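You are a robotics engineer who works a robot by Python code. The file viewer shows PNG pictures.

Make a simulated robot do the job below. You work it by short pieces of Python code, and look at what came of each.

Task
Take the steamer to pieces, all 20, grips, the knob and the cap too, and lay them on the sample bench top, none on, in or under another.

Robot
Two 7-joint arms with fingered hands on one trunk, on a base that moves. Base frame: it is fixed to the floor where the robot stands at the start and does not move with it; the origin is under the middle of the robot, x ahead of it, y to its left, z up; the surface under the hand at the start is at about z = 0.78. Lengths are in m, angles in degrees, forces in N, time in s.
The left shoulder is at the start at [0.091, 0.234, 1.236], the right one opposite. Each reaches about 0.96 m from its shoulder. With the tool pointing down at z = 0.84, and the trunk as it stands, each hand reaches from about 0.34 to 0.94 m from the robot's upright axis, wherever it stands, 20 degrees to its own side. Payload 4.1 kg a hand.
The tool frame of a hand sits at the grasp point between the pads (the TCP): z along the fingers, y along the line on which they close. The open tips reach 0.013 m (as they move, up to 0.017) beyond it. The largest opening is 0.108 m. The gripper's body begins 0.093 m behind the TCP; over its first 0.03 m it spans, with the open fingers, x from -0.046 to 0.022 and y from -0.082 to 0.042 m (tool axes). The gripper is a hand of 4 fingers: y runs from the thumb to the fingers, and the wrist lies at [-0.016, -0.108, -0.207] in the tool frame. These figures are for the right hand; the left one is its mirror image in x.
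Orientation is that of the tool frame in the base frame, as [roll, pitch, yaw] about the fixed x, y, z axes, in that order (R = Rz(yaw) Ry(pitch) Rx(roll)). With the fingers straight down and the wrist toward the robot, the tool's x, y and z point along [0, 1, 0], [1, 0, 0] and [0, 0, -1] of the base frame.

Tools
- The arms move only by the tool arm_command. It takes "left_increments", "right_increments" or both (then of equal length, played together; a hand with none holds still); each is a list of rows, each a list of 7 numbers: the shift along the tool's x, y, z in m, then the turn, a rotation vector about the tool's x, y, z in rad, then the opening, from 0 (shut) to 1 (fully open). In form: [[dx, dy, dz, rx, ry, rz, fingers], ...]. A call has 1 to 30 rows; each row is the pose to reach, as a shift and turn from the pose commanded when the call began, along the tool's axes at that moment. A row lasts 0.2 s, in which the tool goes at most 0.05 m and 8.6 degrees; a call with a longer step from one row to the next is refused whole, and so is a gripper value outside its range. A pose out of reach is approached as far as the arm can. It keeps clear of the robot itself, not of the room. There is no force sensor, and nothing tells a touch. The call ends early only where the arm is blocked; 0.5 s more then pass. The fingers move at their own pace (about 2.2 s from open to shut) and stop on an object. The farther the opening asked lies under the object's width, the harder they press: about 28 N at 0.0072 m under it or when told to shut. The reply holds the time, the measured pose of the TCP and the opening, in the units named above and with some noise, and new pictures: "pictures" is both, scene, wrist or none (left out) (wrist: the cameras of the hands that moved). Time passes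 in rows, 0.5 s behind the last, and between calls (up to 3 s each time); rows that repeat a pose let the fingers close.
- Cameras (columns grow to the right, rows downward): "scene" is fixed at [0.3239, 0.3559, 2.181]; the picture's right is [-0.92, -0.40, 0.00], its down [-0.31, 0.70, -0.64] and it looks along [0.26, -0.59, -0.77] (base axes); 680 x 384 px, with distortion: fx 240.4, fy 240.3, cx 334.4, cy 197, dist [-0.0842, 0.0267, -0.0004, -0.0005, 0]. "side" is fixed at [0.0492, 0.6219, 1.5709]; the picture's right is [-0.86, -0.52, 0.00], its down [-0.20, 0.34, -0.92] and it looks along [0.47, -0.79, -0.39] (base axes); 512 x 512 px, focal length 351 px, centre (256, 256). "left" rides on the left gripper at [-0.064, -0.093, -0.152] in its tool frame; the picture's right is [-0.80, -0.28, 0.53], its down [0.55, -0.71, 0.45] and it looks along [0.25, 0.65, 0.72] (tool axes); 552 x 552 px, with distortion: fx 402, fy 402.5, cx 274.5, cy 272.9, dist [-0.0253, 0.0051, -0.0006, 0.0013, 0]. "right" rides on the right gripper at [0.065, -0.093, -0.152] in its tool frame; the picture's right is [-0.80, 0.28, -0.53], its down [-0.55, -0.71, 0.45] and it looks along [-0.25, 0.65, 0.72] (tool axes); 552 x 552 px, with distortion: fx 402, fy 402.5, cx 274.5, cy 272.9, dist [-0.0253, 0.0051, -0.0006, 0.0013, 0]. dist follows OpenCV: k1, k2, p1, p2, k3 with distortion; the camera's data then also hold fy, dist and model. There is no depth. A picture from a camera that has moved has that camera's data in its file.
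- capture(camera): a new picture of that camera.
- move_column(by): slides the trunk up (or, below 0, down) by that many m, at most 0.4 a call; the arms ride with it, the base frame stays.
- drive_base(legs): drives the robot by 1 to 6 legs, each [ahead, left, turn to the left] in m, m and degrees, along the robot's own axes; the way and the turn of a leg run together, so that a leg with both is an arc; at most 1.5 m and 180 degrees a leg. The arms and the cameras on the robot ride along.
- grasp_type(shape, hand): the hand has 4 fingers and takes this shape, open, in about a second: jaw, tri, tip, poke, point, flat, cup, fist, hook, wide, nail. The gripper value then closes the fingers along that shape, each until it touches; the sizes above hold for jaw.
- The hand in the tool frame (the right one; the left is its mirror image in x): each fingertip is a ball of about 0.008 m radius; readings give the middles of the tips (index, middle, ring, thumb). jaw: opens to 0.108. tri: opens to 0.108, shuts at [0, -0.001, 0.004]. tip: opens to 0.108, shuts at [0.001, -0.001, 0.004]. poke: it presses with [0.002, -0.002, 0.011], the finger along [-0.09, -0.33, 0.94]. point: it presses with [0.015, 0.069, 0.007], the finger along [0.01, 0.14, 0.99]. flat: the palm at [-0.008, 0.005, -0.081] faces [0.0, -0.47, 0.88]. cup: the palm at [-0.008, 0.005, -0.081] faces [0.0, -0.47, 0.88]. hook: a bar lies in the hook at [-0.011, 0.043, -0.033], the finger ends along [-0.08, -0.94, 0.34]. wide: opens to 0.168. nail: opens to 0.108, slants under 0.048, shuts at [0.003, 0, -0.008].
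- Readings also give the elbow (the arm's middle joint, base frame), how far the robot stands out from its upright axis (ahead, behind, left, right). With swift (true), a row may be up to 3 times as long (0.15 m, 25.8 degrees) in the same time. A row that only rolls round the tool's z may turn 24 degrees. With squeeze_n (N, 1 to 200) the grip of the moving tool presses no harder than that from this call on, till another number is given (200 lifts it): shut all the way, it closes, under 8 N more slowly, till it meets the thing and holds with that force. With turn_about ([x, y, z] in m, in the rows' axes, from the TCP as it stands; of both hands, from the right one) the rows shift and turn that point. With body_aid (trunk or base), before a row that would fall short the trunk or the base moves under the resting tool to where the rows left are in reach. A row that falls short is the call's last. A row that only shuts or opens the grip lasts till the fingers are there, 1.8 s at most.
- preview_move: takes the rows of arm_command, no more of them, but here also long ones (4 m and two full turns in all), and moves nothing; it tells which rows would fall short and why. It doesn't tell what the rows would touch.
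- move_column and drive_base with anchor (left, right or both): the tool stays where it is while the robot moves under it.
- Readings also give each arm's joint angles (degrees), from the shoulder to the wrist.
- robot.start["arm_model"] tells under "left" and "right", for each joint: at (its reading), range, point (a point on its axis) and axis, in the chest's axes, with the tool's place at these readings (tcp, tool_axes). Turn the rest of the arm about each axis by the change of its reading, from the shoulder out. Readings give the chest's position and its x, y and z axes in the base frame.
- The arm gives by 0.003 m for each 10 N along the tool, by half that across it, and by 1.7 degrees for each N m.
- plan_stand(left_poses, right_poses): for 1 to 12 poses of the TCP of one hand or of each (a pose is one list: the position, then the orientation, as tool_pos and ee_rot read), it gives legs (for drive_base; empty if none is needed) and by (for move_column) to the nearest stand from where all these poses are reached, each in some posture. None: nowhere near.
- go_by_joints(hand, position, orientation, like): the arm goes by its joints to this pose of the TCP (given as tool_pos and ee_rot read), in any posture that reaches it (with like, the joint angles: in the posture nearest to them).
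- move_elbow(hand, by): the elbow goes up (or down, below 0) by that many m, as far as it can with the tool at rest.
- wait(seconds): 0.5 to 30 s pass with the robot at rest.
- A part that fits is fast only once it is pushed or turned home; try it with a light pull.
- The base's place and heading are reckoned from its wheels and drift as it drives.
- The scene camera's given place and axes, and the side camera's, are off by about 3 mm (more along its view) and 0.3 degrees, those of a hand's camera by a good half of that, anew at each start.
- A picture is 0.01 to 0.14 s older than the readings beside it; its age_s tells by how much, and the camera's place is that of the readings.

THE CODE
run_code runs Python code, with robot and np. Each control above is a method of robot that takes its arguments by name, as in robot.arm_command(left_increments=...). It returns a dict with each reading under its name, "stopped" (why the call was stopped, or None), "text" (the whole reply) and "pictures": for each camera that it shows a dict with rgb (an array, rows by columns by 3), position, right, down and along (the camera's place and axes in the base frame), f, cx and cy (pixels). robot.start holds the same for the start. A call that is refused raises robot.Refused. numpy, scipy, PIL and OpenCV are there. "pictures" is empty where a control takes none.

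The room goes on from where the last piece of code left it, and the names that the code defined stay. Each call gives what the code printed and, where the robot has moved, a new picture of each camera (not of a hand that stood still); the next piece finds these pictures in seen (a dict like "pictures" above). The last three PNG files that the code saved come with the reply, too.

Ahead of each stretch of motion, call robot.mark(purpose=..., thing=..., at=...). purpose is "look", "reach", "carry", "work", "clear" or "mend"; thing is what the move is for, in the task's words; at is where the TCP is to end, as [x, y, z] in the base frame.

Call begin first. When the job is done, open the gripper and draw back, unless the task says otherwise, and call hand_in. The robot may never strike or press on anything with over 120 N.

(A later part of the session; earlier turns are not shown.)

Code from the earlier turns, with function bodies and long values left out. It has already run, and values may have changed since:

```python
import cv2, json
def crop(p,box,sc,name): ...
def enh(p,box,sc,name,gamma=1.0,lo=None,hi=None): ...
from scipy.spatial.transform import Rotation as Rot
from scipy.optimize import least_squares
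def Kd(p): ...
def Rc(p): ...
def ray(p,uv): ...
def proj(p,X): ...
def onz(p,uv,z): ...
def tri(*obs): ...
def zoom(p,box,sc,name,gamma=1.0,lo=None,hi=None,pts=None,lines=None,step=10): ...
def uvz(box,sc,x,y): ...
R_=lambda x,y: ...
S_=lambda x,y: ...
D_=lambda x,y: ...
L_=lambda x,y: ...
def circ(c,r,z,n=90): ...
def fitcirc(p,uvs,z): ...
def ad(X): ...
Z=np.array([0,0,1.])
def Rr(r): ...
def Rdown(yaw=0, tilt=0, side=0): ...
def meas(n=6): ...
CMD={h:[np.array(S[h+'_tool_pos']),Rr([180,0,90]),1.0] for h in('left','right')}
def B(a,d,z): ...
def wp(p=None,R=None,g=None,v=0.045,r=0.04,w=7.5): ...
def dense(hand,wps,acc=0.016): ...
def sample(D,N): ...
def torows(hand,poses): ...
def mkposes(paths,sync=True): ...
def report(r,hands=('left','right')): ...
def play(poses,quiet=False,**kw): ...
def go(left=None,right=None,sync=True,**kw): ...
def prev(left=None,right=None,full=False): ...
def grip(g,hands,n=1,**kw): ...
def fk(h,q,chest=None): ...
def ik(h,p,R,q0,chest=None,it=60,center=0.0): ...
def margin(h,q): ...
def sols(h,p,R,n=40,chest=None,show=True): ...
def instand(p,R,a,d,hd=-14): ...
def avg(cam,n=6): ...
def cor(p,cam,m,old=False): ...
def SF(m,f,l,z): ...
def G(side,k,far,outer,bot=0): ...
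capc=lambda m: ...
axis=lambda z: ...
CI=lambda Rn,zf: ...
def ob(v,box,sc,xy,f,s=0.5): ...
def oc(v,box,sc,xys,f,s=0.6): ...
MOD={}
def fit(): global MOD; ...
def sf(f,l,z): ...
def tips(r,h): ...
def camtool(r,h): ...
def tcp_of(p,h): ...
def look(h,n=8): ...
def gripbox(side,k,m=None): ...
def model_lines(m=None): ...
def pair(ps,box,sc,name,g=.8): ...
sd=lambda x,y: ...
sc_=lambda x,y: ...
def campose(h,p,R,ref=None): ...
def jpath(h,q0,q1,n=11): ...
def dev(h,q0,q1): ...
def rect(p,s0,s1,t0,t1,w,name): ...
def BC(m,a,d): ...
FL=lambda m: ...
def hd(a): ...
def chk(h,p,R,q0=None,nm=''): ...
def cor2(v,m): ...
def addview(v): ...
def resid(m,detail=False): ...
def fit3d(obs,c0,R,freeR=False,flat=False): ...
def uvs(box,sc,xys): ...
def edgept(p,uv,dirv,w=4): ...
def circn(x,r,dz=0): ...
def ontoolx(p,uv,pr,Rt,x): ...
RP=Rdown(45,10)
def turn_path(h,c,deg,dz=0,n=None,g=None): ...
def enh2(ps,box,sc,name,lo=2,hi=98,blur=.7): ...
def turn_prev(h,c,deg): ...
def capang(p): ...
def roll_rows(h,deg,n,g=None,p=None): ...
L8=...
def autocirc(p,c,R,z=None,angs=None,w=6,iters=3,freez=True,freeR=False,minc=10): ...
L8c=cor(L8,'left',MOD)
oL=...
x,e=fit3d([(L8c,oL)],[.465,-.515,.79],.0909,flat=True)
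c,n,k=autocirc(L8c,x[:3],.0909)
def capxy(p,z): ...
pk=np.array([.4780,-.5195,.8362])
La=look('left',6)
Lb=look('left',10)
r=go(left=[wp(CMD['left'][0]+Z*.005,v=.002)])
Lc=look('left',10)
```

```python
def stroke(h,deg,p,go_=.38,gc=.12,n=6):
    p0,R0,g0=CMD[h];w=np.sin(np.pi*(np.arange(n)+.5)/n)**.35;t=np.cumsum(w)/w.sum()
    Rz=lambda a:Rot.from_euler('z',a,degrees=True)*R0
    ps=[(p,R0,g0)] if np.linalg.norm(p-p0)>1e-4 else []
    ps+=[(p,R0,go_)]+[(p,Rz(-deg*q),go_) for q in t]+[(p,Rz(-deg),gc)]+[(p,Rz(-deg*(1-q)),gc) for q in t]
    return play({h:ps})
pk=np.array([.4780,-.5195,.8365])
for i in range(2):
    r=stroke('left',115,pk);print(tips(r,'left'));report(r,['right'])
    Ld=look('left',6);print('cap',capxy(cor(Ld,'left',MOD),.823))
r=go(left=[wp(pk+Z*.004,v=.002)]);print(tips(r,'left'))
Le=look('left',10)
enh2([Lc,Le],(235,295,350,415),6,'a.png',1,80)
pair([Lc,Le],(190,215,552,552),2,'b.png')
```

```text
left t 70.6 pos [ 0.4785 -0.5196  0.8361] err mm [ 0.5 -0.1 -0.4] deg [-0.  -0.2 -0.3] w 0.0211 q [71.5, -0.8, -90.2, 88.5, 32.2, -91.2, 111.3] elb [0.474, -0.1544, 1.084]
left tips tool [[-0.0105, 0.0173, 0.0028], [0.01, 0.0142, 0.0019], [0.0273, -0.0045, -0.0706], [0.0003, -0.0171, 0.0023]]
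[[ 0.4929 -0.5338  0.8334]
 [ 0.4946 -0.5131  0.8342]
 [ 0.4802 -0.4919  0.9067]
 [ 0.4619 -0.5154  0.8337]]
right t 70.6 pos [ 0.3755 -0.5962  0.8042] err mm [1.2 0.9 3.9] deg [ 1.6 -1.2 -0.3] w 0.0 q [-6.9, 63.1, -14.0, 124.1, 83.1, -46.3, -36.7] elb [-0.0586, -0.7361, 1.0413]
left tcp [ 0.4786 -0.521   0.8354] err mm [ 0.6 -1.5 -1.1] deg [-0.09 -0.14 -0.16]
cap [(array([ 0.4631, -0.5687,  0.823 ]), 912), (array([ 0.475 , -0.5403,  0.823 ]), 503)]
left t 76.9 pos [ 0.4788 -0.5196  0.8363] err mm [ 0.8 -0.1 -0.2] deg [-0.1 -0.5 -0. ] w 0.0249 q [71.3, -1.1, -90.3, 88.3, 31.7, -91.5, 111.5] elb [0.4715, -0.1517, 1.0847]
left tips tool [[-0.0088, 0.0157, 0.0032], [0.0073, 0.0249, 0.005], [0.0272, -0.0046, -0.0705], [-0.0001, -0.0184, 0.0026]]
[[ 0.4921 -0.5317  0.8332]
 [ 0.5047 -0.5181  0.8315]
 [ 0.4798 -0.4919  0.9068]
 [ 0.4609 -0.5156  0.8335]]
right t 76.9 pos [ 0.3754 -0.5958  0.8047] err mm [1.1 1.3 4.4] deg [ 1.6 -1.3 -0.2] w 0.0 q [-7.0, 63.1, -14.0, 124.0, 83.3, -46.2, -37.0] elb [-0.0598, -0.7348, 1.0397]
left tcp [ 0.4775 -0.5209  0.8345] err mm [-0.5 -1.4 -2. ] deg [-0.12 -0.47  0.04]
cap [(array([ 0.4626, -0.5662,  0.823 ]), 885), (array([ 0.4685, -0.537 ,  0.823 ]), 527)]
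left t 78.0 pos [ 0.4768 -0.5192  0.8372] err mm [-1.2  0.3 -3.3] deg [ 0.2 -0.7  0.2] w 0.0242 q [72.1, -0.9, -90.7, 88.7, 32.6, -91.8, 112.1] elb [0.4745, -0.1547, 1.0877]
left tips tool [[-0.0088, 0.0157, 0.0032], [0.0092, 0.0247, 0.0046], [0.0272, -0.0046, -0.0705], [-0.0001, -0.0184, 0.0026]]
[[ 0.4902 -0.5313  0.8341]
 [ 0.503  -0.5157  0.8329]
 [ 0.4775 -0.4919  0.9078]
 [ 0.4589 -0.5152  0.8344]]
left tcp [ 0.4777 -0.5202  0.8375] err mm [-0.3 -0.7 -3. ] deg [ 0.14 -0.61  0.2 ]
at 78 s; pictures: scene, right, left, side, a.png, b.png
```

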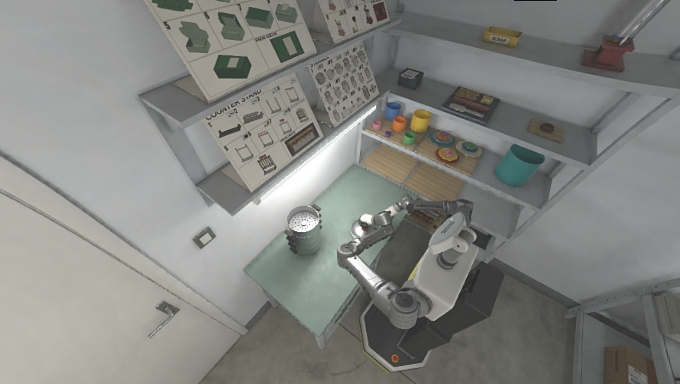

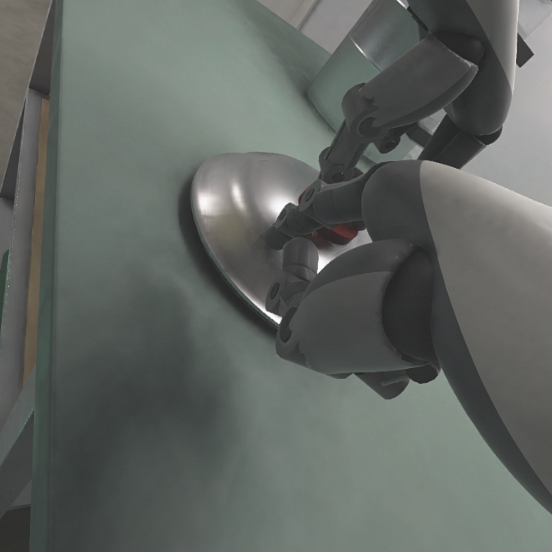

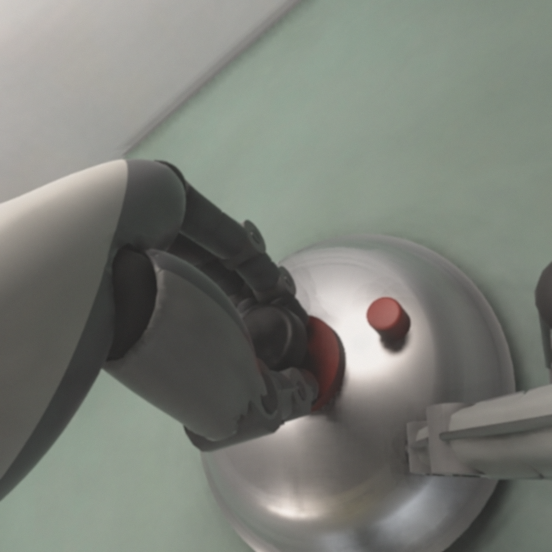

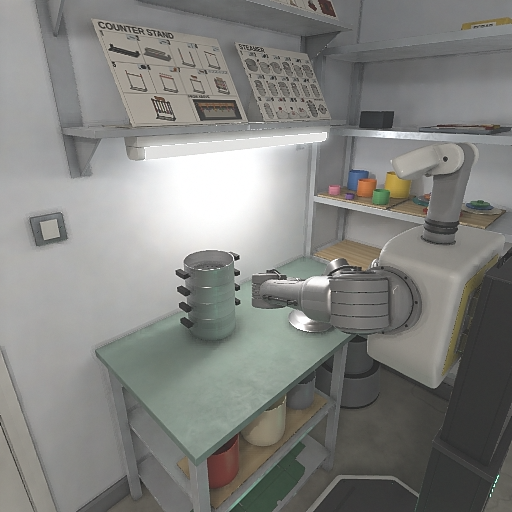

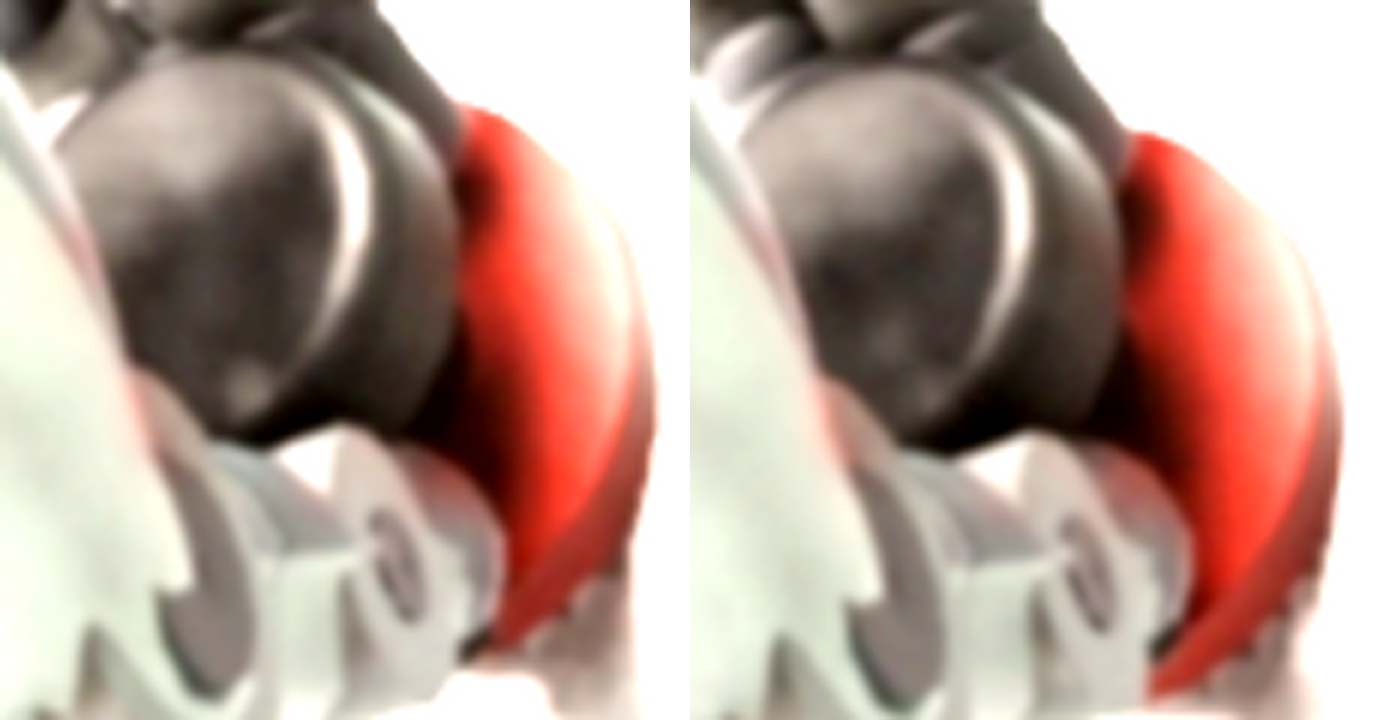

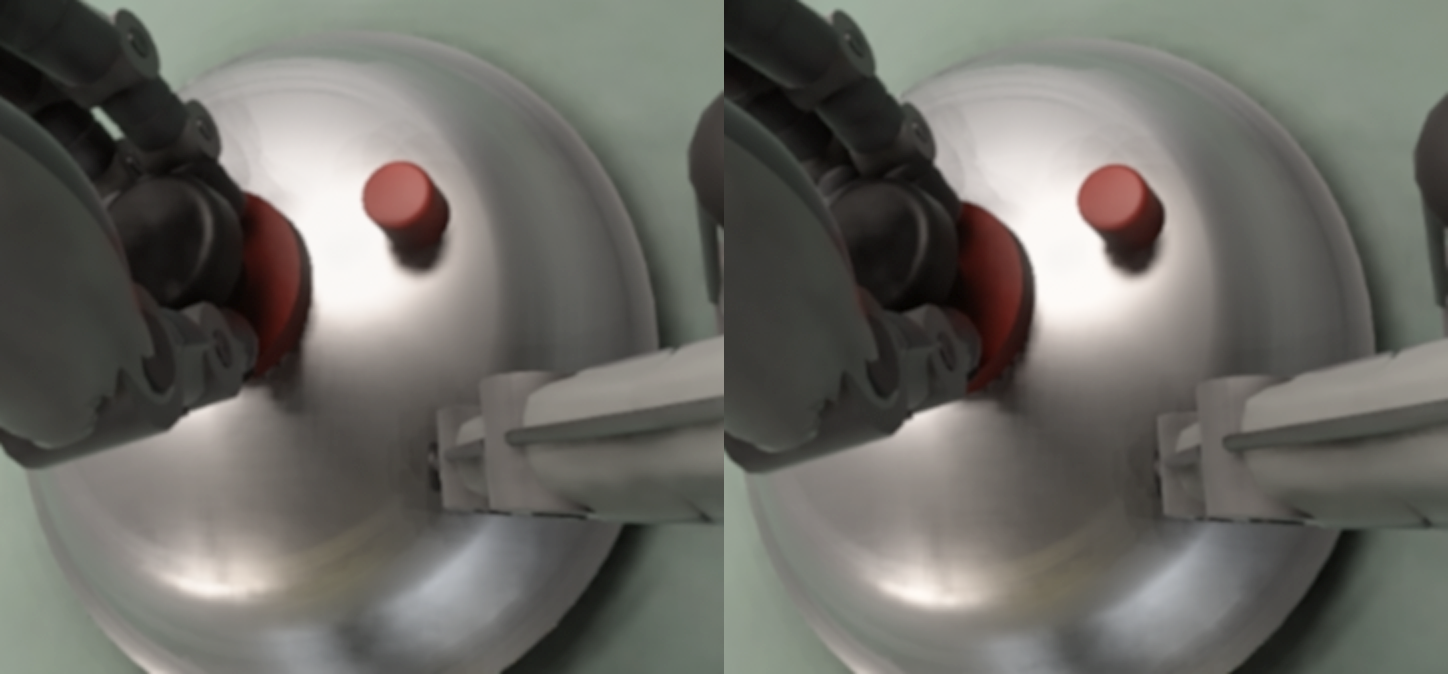

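```python
def stroke(h,deg,p,dz=.004,go_=.38,gc=.12,n=6):
    p0,R0,g0=CMD[h];w=np.sin(np.pi*(np.arange(n)+.5)/n)**.35;t=np.cumsum(w)/w.sum()
    Rz=lambda a:Rot.from_euler('z',a,degrees=True)*R0
    ps=[(p0,R0,go_)]+[(p0+(p-p0)*q,Rz(-deg*q),go_) for q in t]+[(p,Rz(-deg),gc)]+[(p+Z*dz*q,Rz(-deg*(1-q)),gc) for q in t]
    return play({h:ps})
pk=np.array([.4780,-.5195,.8395])
r=stroke('left',115,pk);print(tips(r,'left'));report(r,['right'])
Lf=look('left',8)
enh2([Le,Lf],(235,295,350,415),6,'a.png',1,80)
```

```text
left t 84.3 pos [ 0.4817 -0.5187  0.8435] err mm [3.7 0.8 0. ] deg [-0.2 -0.5  0.1] w 0.0158 q [72.6, -0.3, -90.3, 89.5, 33.0, -91.5, 112.1] elb [0.4759, -0.1505, 1.0918]
left tips tool [[-0.0096, 0.0071, 0.0026], [0.0101, 0.0132, 0.004], [0.0273, -0.0039, -0.0713], [0.0007, -0.0207, 0.0028]]
[[ 0.4865 -0.5297  0.841 ]
 [ 0.4969 -0.5118  0.8396]
 [ 0.4834 -0.491   0.9147]
 [ 0.4617 -0.5134  0.8405]]
right t 84.3 pos [ 0.3733 -0.5984  0.8004] err mm [-1.  -1.3  0.1] deg [ 0.3 -0.1 -0. ] w 0.1037 q [-6.6, 63.3, -15.0, 124.1, 81.6, -46.9, -35.9] elb [-0.0586, -0.741, 1.0419]
left tcp [ 0.4815 -0.5186  0.8426] err mm [ 3.5  0.9 -0.9] deg [-0.21 -0.41  0.29]
at 84 s; pictures: scene, right, left, side, a.png
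```

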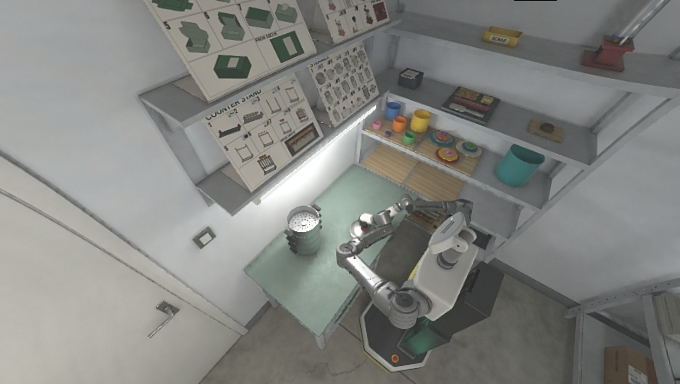

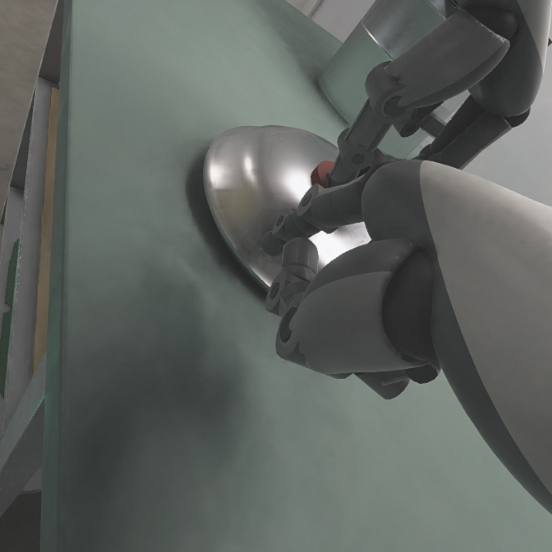

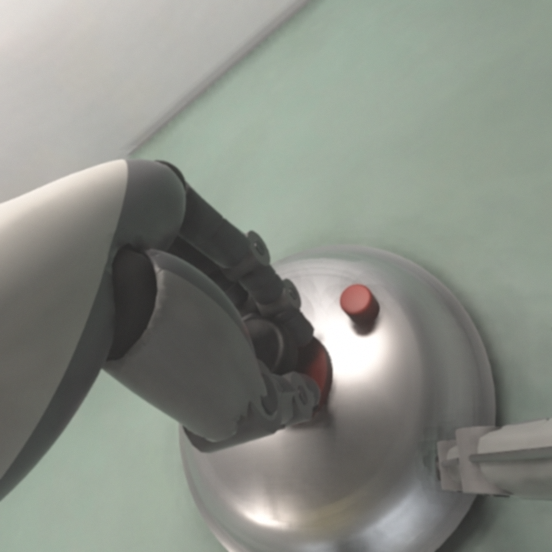

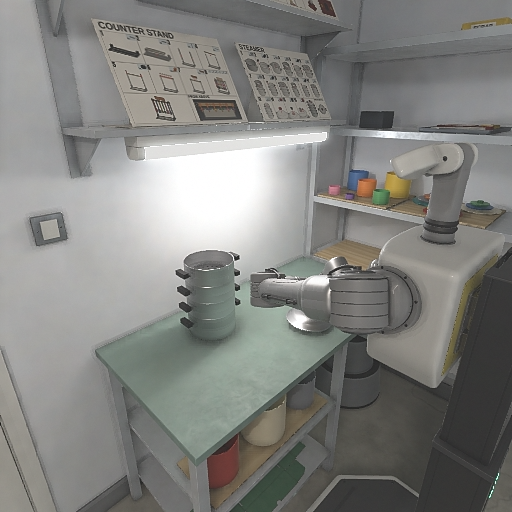

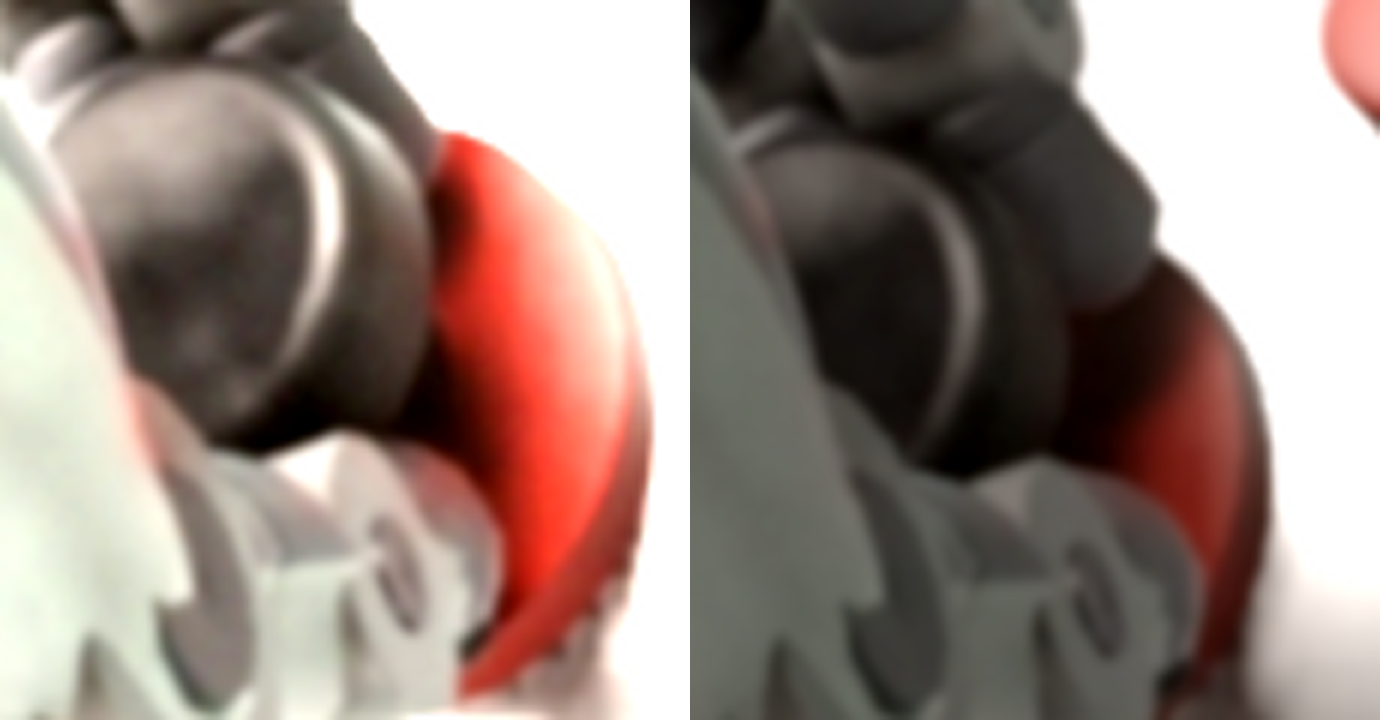

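```python
Rf=look('right',8);print(tips(r,'right'))
Lfc=cor(Lf,'left',MOD);Rfc=cor(Rf,'right',MOD)
zoom(Lfc,(160,220,552,552),2.6,'a.png',0.6,step=20);zoom(Rfc,(150,80,400,340),4,'b.png',0.5,step=20)
D5=avg('side');zoom(D5,(270,290,360,350),12,'c.png',.8)
```

```text
right tcp [ 0.3736 -0.5969  0.7988] err mm [-0.6  0.2 -1.5] deg [ 0.31 -0.04  0.09]
right tips tool [[0.0155, 0.0638, 0.0008], [-0.0098, -0.0081, -0.0596], [-0.0262, -0.0107, -0.0683], [0.0109, 0.035, -0.0296]]
[[ 0.4068 -0.543   0.811 ]
 [ 0.3671 -0.6186  0.8576]
 [ 0.3758 -0.6331  0.8656]
 [ 0.3862 -0.5701  0.8358]]
at 84 s; pictures: a.png, b.png, c.png
```

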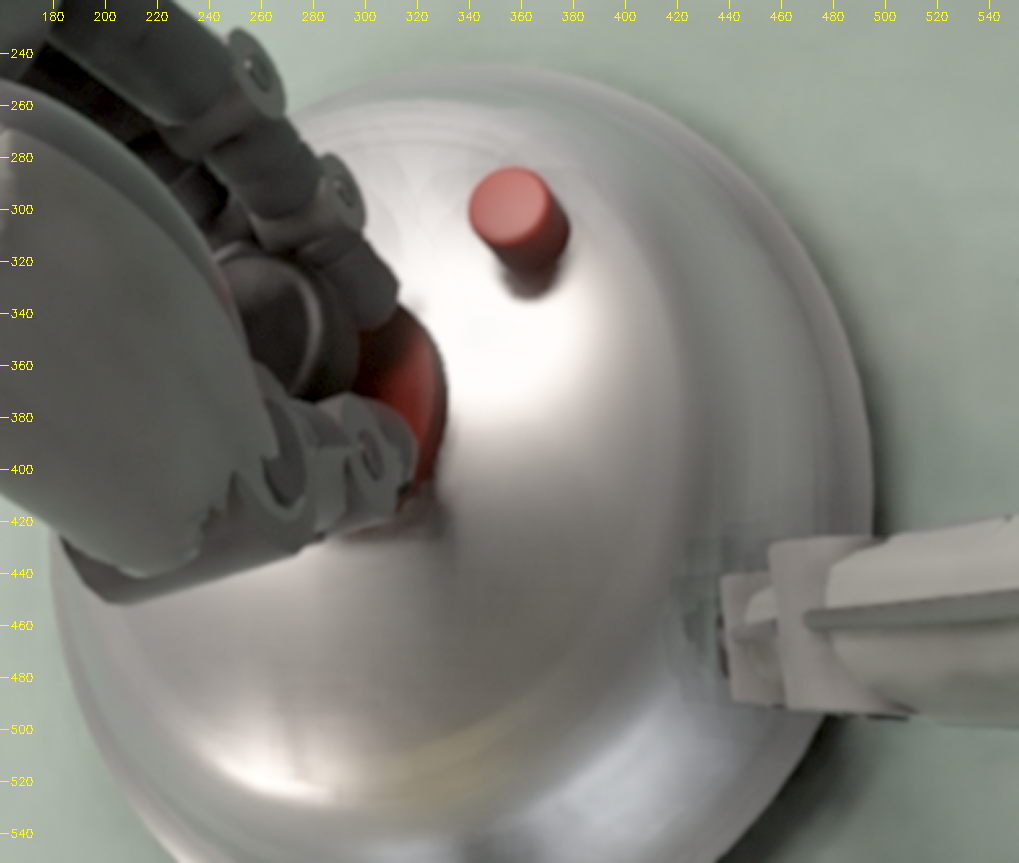

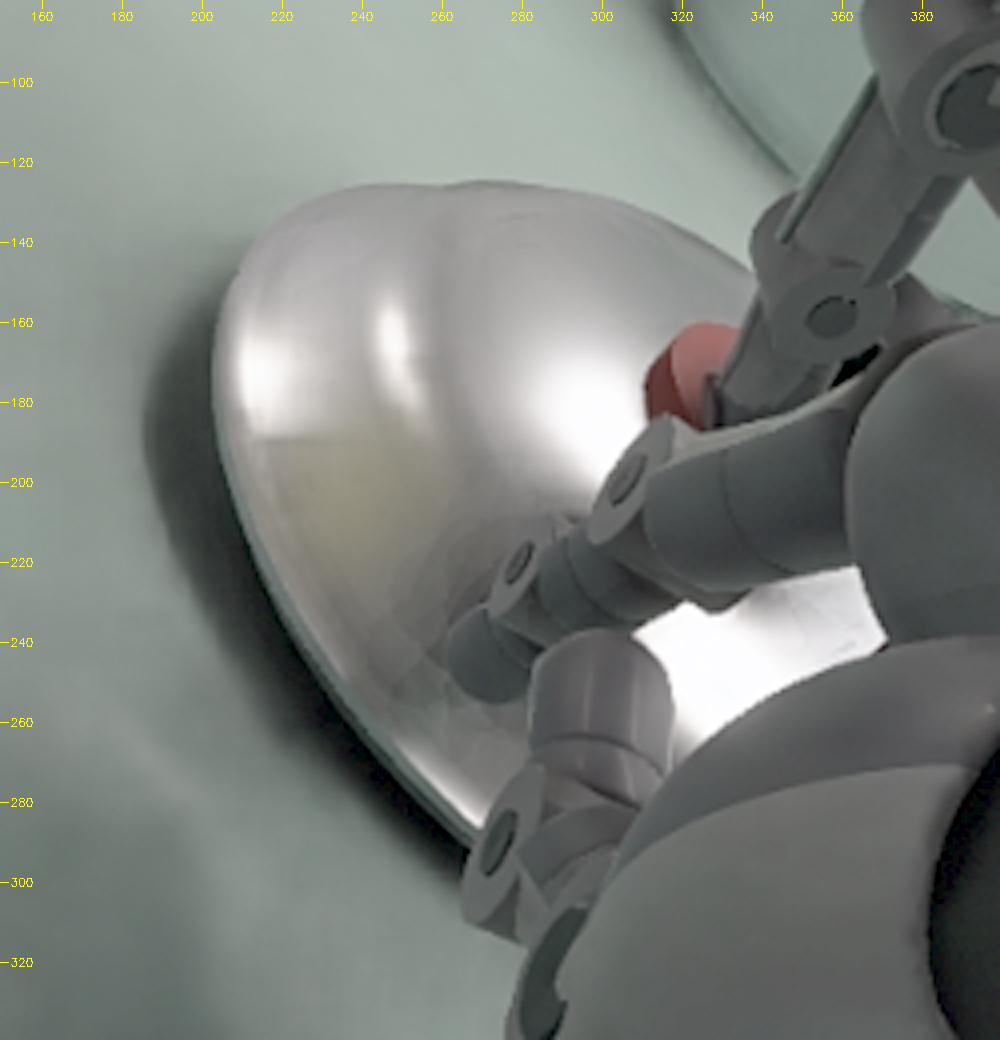

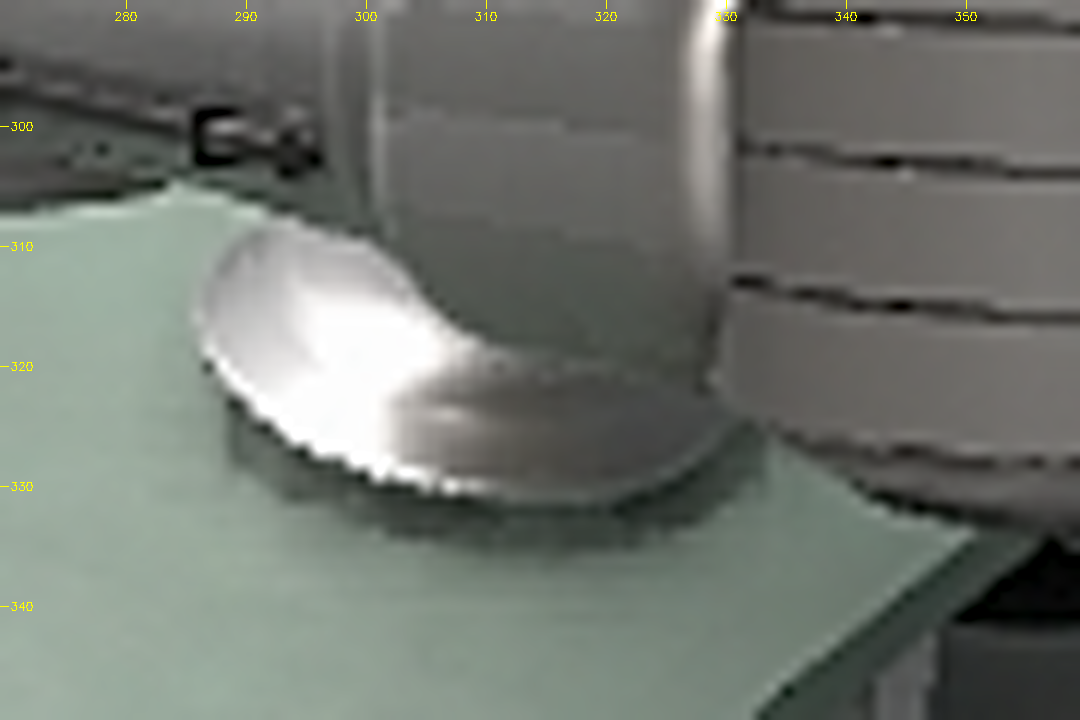

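```python
oL=uvs((160,220),2.6,[(320,110),(400,77),(500,64),(640,100),(770,210),(855,380),(874,490),(810,740),(730,850),(52,600),(85,730),(170,855)])
oR=uvs((150,80),4,[(390,185),(300,205),(235,280),(216,380),(245,520),(320,655),(410,770),(475,830)])
xf,e=fit3d([(Rfc,oR),(Lfc,oL)],[.48,-.52,.795],.0909);print(xf,e,'tilt',np.degrees(np.hypot(xf[3],xf[4])),np.degrees(np.arctan2(xf[4],xf[3])))
zoom(Lfc,(220,290,360,440),6,'a.png',0.45,step=20,lines=[circn(xf,.024,.033),circn(xf,.017,.0657),circn(xf,.017,.054)])
```

```text
[ 0.4841 -0.507   0.7962 -0.0506 -0.0551  0.0909] 2.37 tilt 4.284787802013236 -132.57476061330834
at 84 s; pictures: a.png
```

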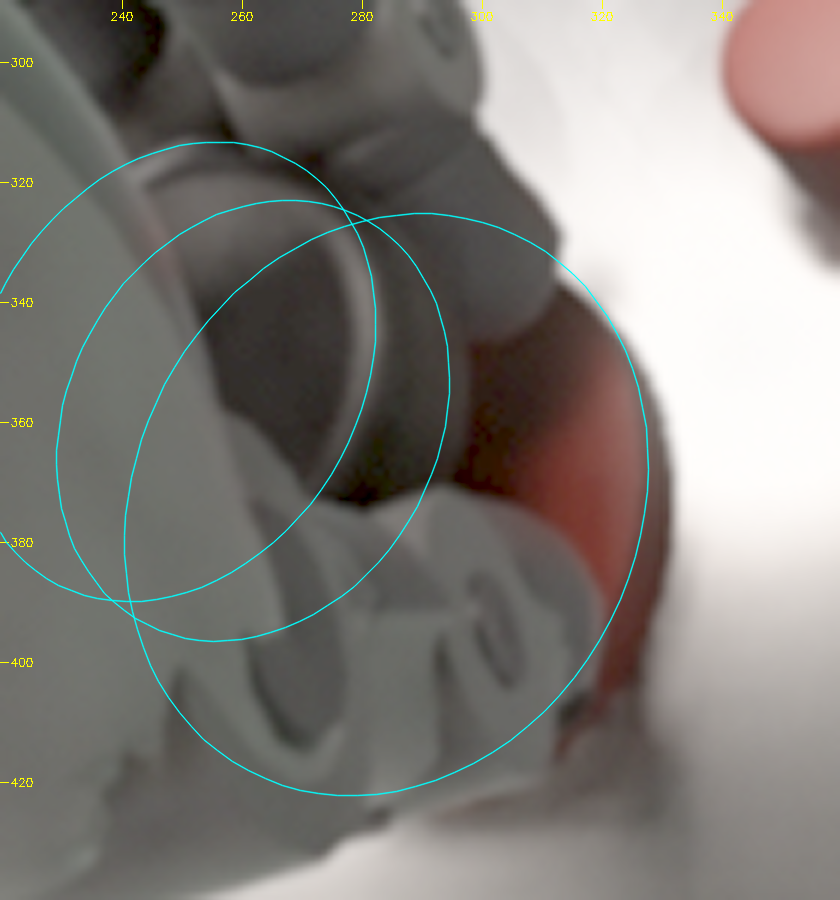

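```python
KC=np.array([.4845,-.5080,0])
cP=KC+hd(-170)*.046+Z*.8215
pP=cP-RP.apply([.0154,.0674,-.0005])
robot.mark(purpose='mend',thing='lid, hold it flat',at=pP.tolist())
pl=CMD['left'][0]+[.003,.004,-.0055]
r=go(left=[wp(pl,v=.003)],right=[wp(CMD['right'][0]+Z*.024,v=.012,r=.006),wp(pP+Z*.010,v=.015,r=.005),wp(pP-Z*.008,v=.005)],sync=False)
print(tips(r,'left'),tips(r,'right'))
Lf=look('left',6);Lfc=cor(Lf,'left',MOD)
c,n,k=autocirc(Lfc,[.4845,-.508,.7895],.0909,w=10);print(c,n,k);x[:3]=c[:3]
zoom(Lfc,(160,220,552,552),2.6,'a.png',0.5,step=20,lines=[circn(x,.0909),circn(x,.024,.033),circn(x,.017,.0642)])
```

```text
left t 86.7 pos [ 0.4825 -0.5149  0.8357] err mm [ 1.5  0.6 -2.3] deg [ 0.2 -0.1 -0. ] w 0.0169 q [72.8, 0.1, -91.3, 89.3, 33.7, -90.6, 112.4] elb [0.4766, -0.1496, 1.0945]
right t 86.7 pos [ 0.4033 -0.5742  0.8057] err mm [ 0.1 -0.4  4.4] deg [ 1.1 -1.  -0. ] w 0.0001 q [-1.4, 60.2, -18.5, 124.0, 77.2, -47.8, -30.9] elb [-0.0313, -0.7369, 1.0228]
left tips tool [[-0.0088, 0.0059, 0.0025], [0.0083, 0.0131, 0.0028], [0.0272, -0.0051, -0.0711], [0.0014, -0.0199, 0.0024]]
right tips tool [[0.015, 0.0695, -0.001], [-0.0098, -0.0081, -0.0596], [-0.0262, -0.0107, -0.0683], [0.0109, 0.035, -0.0296]]
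[[ 0.4863 -0.5248  0.8332]
 [ 0.4971 -0.5098  0.833 ]
 [ 0.4835 -0.4875  0.9069]
 [ 0.4634 -0.5091  0.8333]] [[ 0.4407 -0.5156  0.8206]
 [ 0.3963 -0.5952  0.8625]
 [ 0.4049 -0.6098  0.8704]
 [ 0.4157 -0.5465  0.8417]]
left tcp [ 0.4824 -0.5155  0.8369] err mm [ 1.4 -0.  -1.1] deg [ 0.11 -0.11 -0.1 ]
[ 0.4816 -0.5055  0.7894  0.0909] 19 18
at 87 s; pictures: scene, right, left, side, a.png
```

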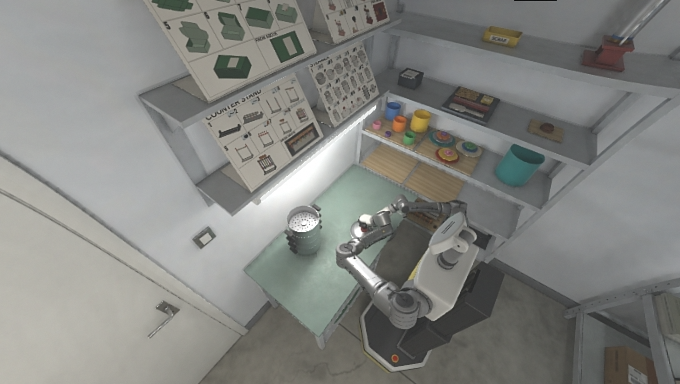

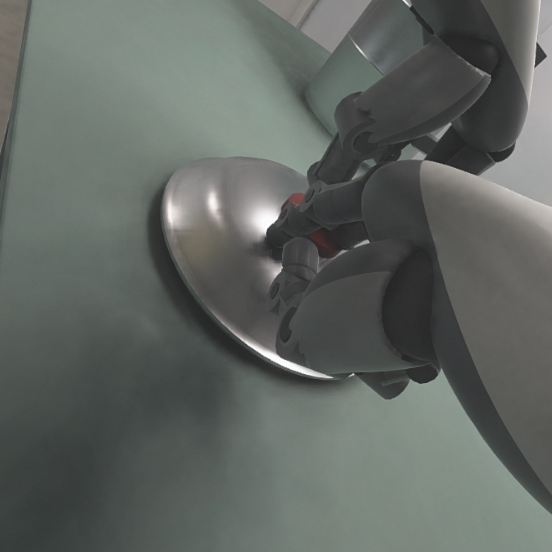

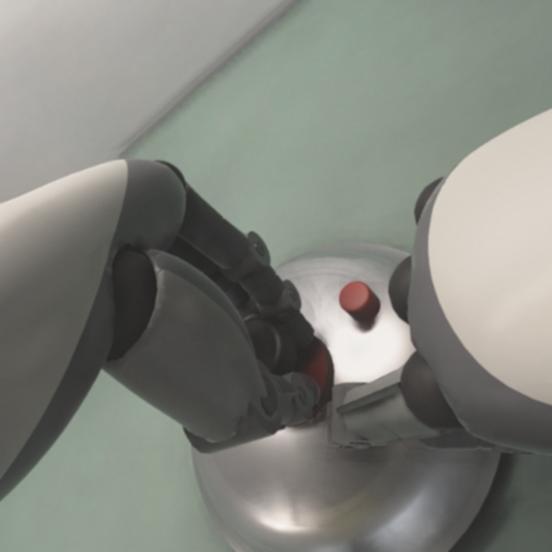

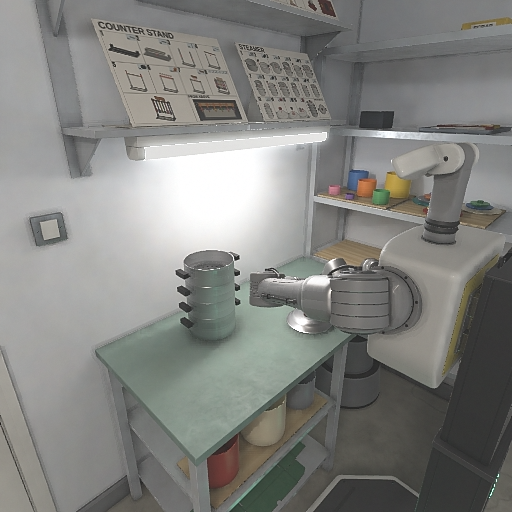

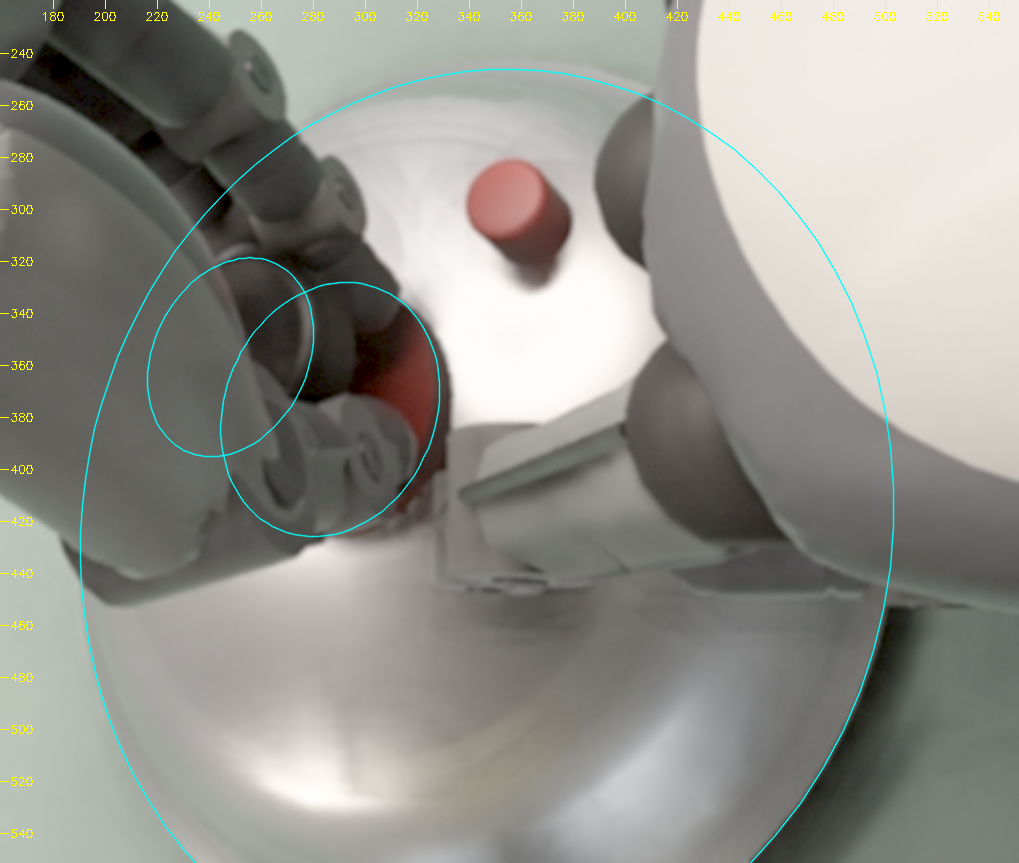

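```python
def knobstate(nm='a.png'):
    p=look('left',6);pc=cor(p,'left',MOD);c,n,k=autocirc(pc,[x[0],x[1],.7894],.0909,w=8);print('lid',c,n,k);x[:2]=c[:2]
    print('cap',capxy(pc,.823))
    zoom(pc,(220,280,400,450),5.5,nm,0.5,step=20,lines=[circn(x,.024,.033),circn(x,.017,.0607),circn(x,.017,.0657),circn(x,.017,.0707)]);return p
pk=np.array([.4806,-.5062,.8480])
robot.mark(purpose='work',thing='knob, unscrew',at=pk.tolist())
r=stroke('left',108,pk,dz=.003,go_=.41,gc=.21);print(tips(r,'left'));report(r,['right'])
Lg=knobstate()
```

```text
Traceback (most recent call last):
  File "code62", line 8, in <module>
    r=stroke('left',108,pk,dz=.003,go_=.41,gc=.21);print(tips(r,'left'));report(r,['right'])
  File "code58", line 6, in stroke
    return play({h:ps})
  File "code8", line 48, in play
    r=robot.arm_command(**{h+'_increments':torows(h,ps[a:b]) for h,ps in poses.items()},**kw)
Refused: row 3 steps farther than a row can; nothing moved
at 87 s; pictures: scene, side
```

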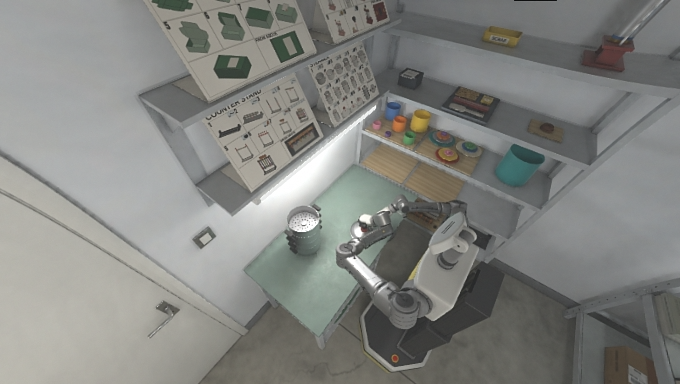

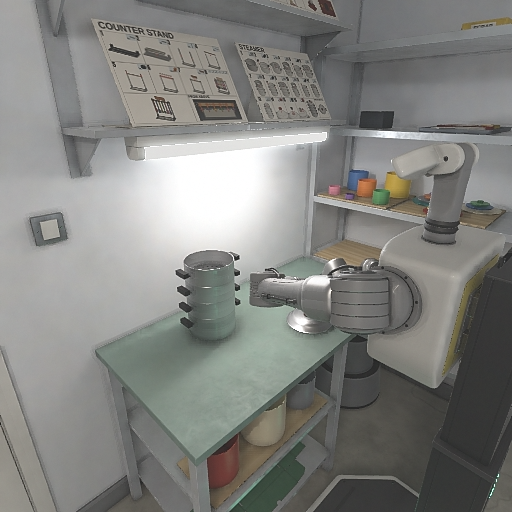

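```python
def stroke(h,deg,p,dz=.003,go_=.41,gc=.21,n=6):
    p0,R0,g0=CMD[h];w=np.sin(np.pi*(np.arange(n)+.5)/n)**.35;t=np.cumsum(w)/w.sum()
    Rz=lambda a:Rot.from_euler('z',a,degrees=True)*R0
    ps=[(p0,R0,go_)];a0=0
    if np.linalg.norm(p-p0)>.005: ps+=[((p0+p)/2,Rz(-2),go_),(p,Rz(-9),go_)];p0=p;a0=9
    ps+=[(p0+(p-p0)*q,Rz(-a0-(deg-a0)*q),go_) for q in t]+[(p,Rz(-deg),gc)]+[(p+Z*dz*q,Rz(-deg*(1-q)),gc) for q in t]
    return play({h:ps})
r=stroke('left',108,pk);print(tips(r,'left'));report(r,['right'])
Lg=knobstate()
```

```text
left t 93.3 pos [ 0.4804 -0.5059  0.8485] err mm [-0.2  0.3 -2.5] deg [-0.5  0.1 -0.2] w 0.0259 q [72.1, 1.8, -89.5, 92.8, 32.8, -92.5, 112.1] elb [0.4846, -0.1411, 1.0949]
left tips tool [[-0.009, 0.0206, 0.0053], [0.01, 0.0214, 0.0035], [0.0272, -0.0051, -0.0711], [0.0013, -0.0231, 0.0036]]
[[ 0.4984 -0.5194  0.8433]
 [ 0.5035 -0.5011  0.8449]
 [ 0.4818 -0.4777  0.9194]
 [ 0.4582 -0.4994  0.8449]]
right t 93.3 pos [ 0.4045 -0.5736  0.8071] err mm [1.3 0.2 5.8] deg [ 1.3 -1.1 -0.1] w 0.0001 q [-1.5, 59.9, -18.3, 123.9, 77.4, -47.9, -31.3] elb [-0.0291, -0.7334, 1.0206]
left tcp [ 0.4827 -0.5073  0.8488] err mm [ 2.1 -1.1 -2.2] deg [-0.31  0.03 -0.03]
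lid [ 0.4821 -0.5076  0.7902  0.0909] 31 30
cap [(array([ 0.4859, -0.558 ,  0.823 ]), 712), (array([ 0.4752, -0.5231,  0.823 ]), 922)]
at 93 s; pictures: scene, left, side, a.png
```

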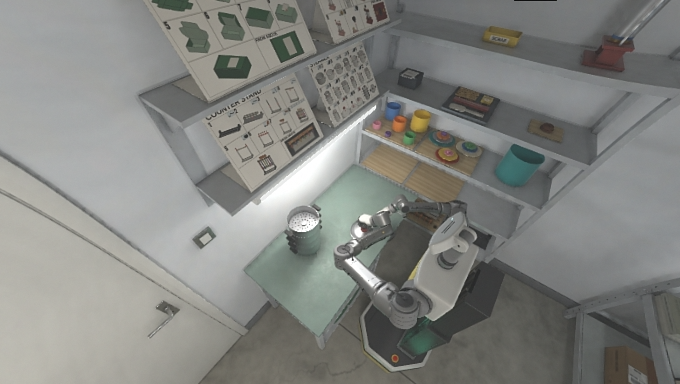

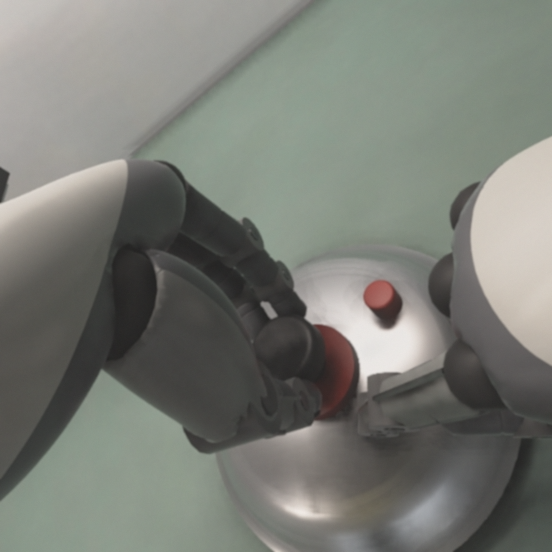

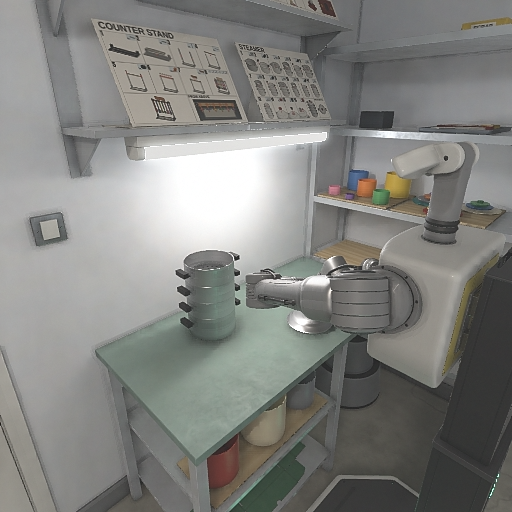

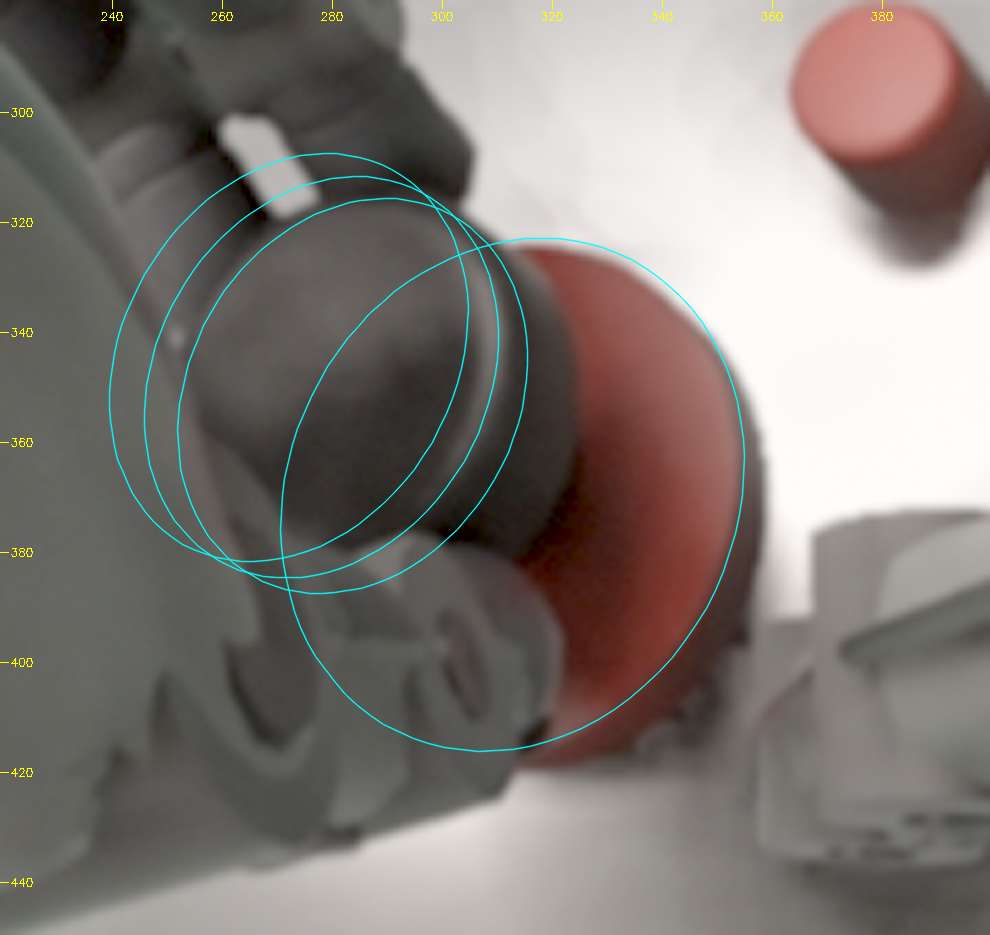

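```python
r=go(left=[wp(CMD['left'][0]+Z*.005,v=.002)]);report(r,['right']);print(tips(r,'left'))
Lh=knobstate()
enh2([Lg,Lh],(245,295,370,425),5.5,'b.png',1,80)
```

```text
left t 94.4 pos [ 0.4813 -0.5068  0.8532] err mm [ 0.7 -0.6 -2.8] deg [-0.2 -0.1  0. ] w 0.0259 q [72.3, 1.8, -89.2, 92.9, 33.2, -93.1, 111.7] elb [0.4862, -0.1386, 1.0932]
right t 94.4 pos [ 0.4048 -0.5736  0.8072] err mm [1.6 0.2 5.9] deg [ 1.3 -1.1 -0. ] w 0.1038 q [-1.6, 59.9, -18.2, 123.9, 77.4, -47.8, -31.3] elb [-0.0291, -0.7334, 1.0206]
left tips tool [[-0.0103, 0.0218, 0.005], [0.01, 0.0214, 0.0035], [0.0272, -0.0051, -0.0711], [0.0013, -0.0231, 0.0036]]
[[ 0.5002 -0.5218  0.8483]
 [ 0.5044 -0.5019  0.8497]
 [ 0.4824 -0.4789  0.9242]
 [ 0.4591 -0.5004  0.8496]]
left tcp [ 0.4821 -0.5073  0.8523] err mm [ 1.5 -1.1 -3.7] deg [-0.11  0.09 -0.12]
lid [ 0.4822 -0.5078  0.7932  0.0909] 31 26
cap [(array([ 0.4869, -0.5581,  0.823 ]), 708), (array([ 0.4763, -0.523 ,  0.823 ]), 871)]
at 94 s; pictures: scene, right, side, a.png, b.png
```

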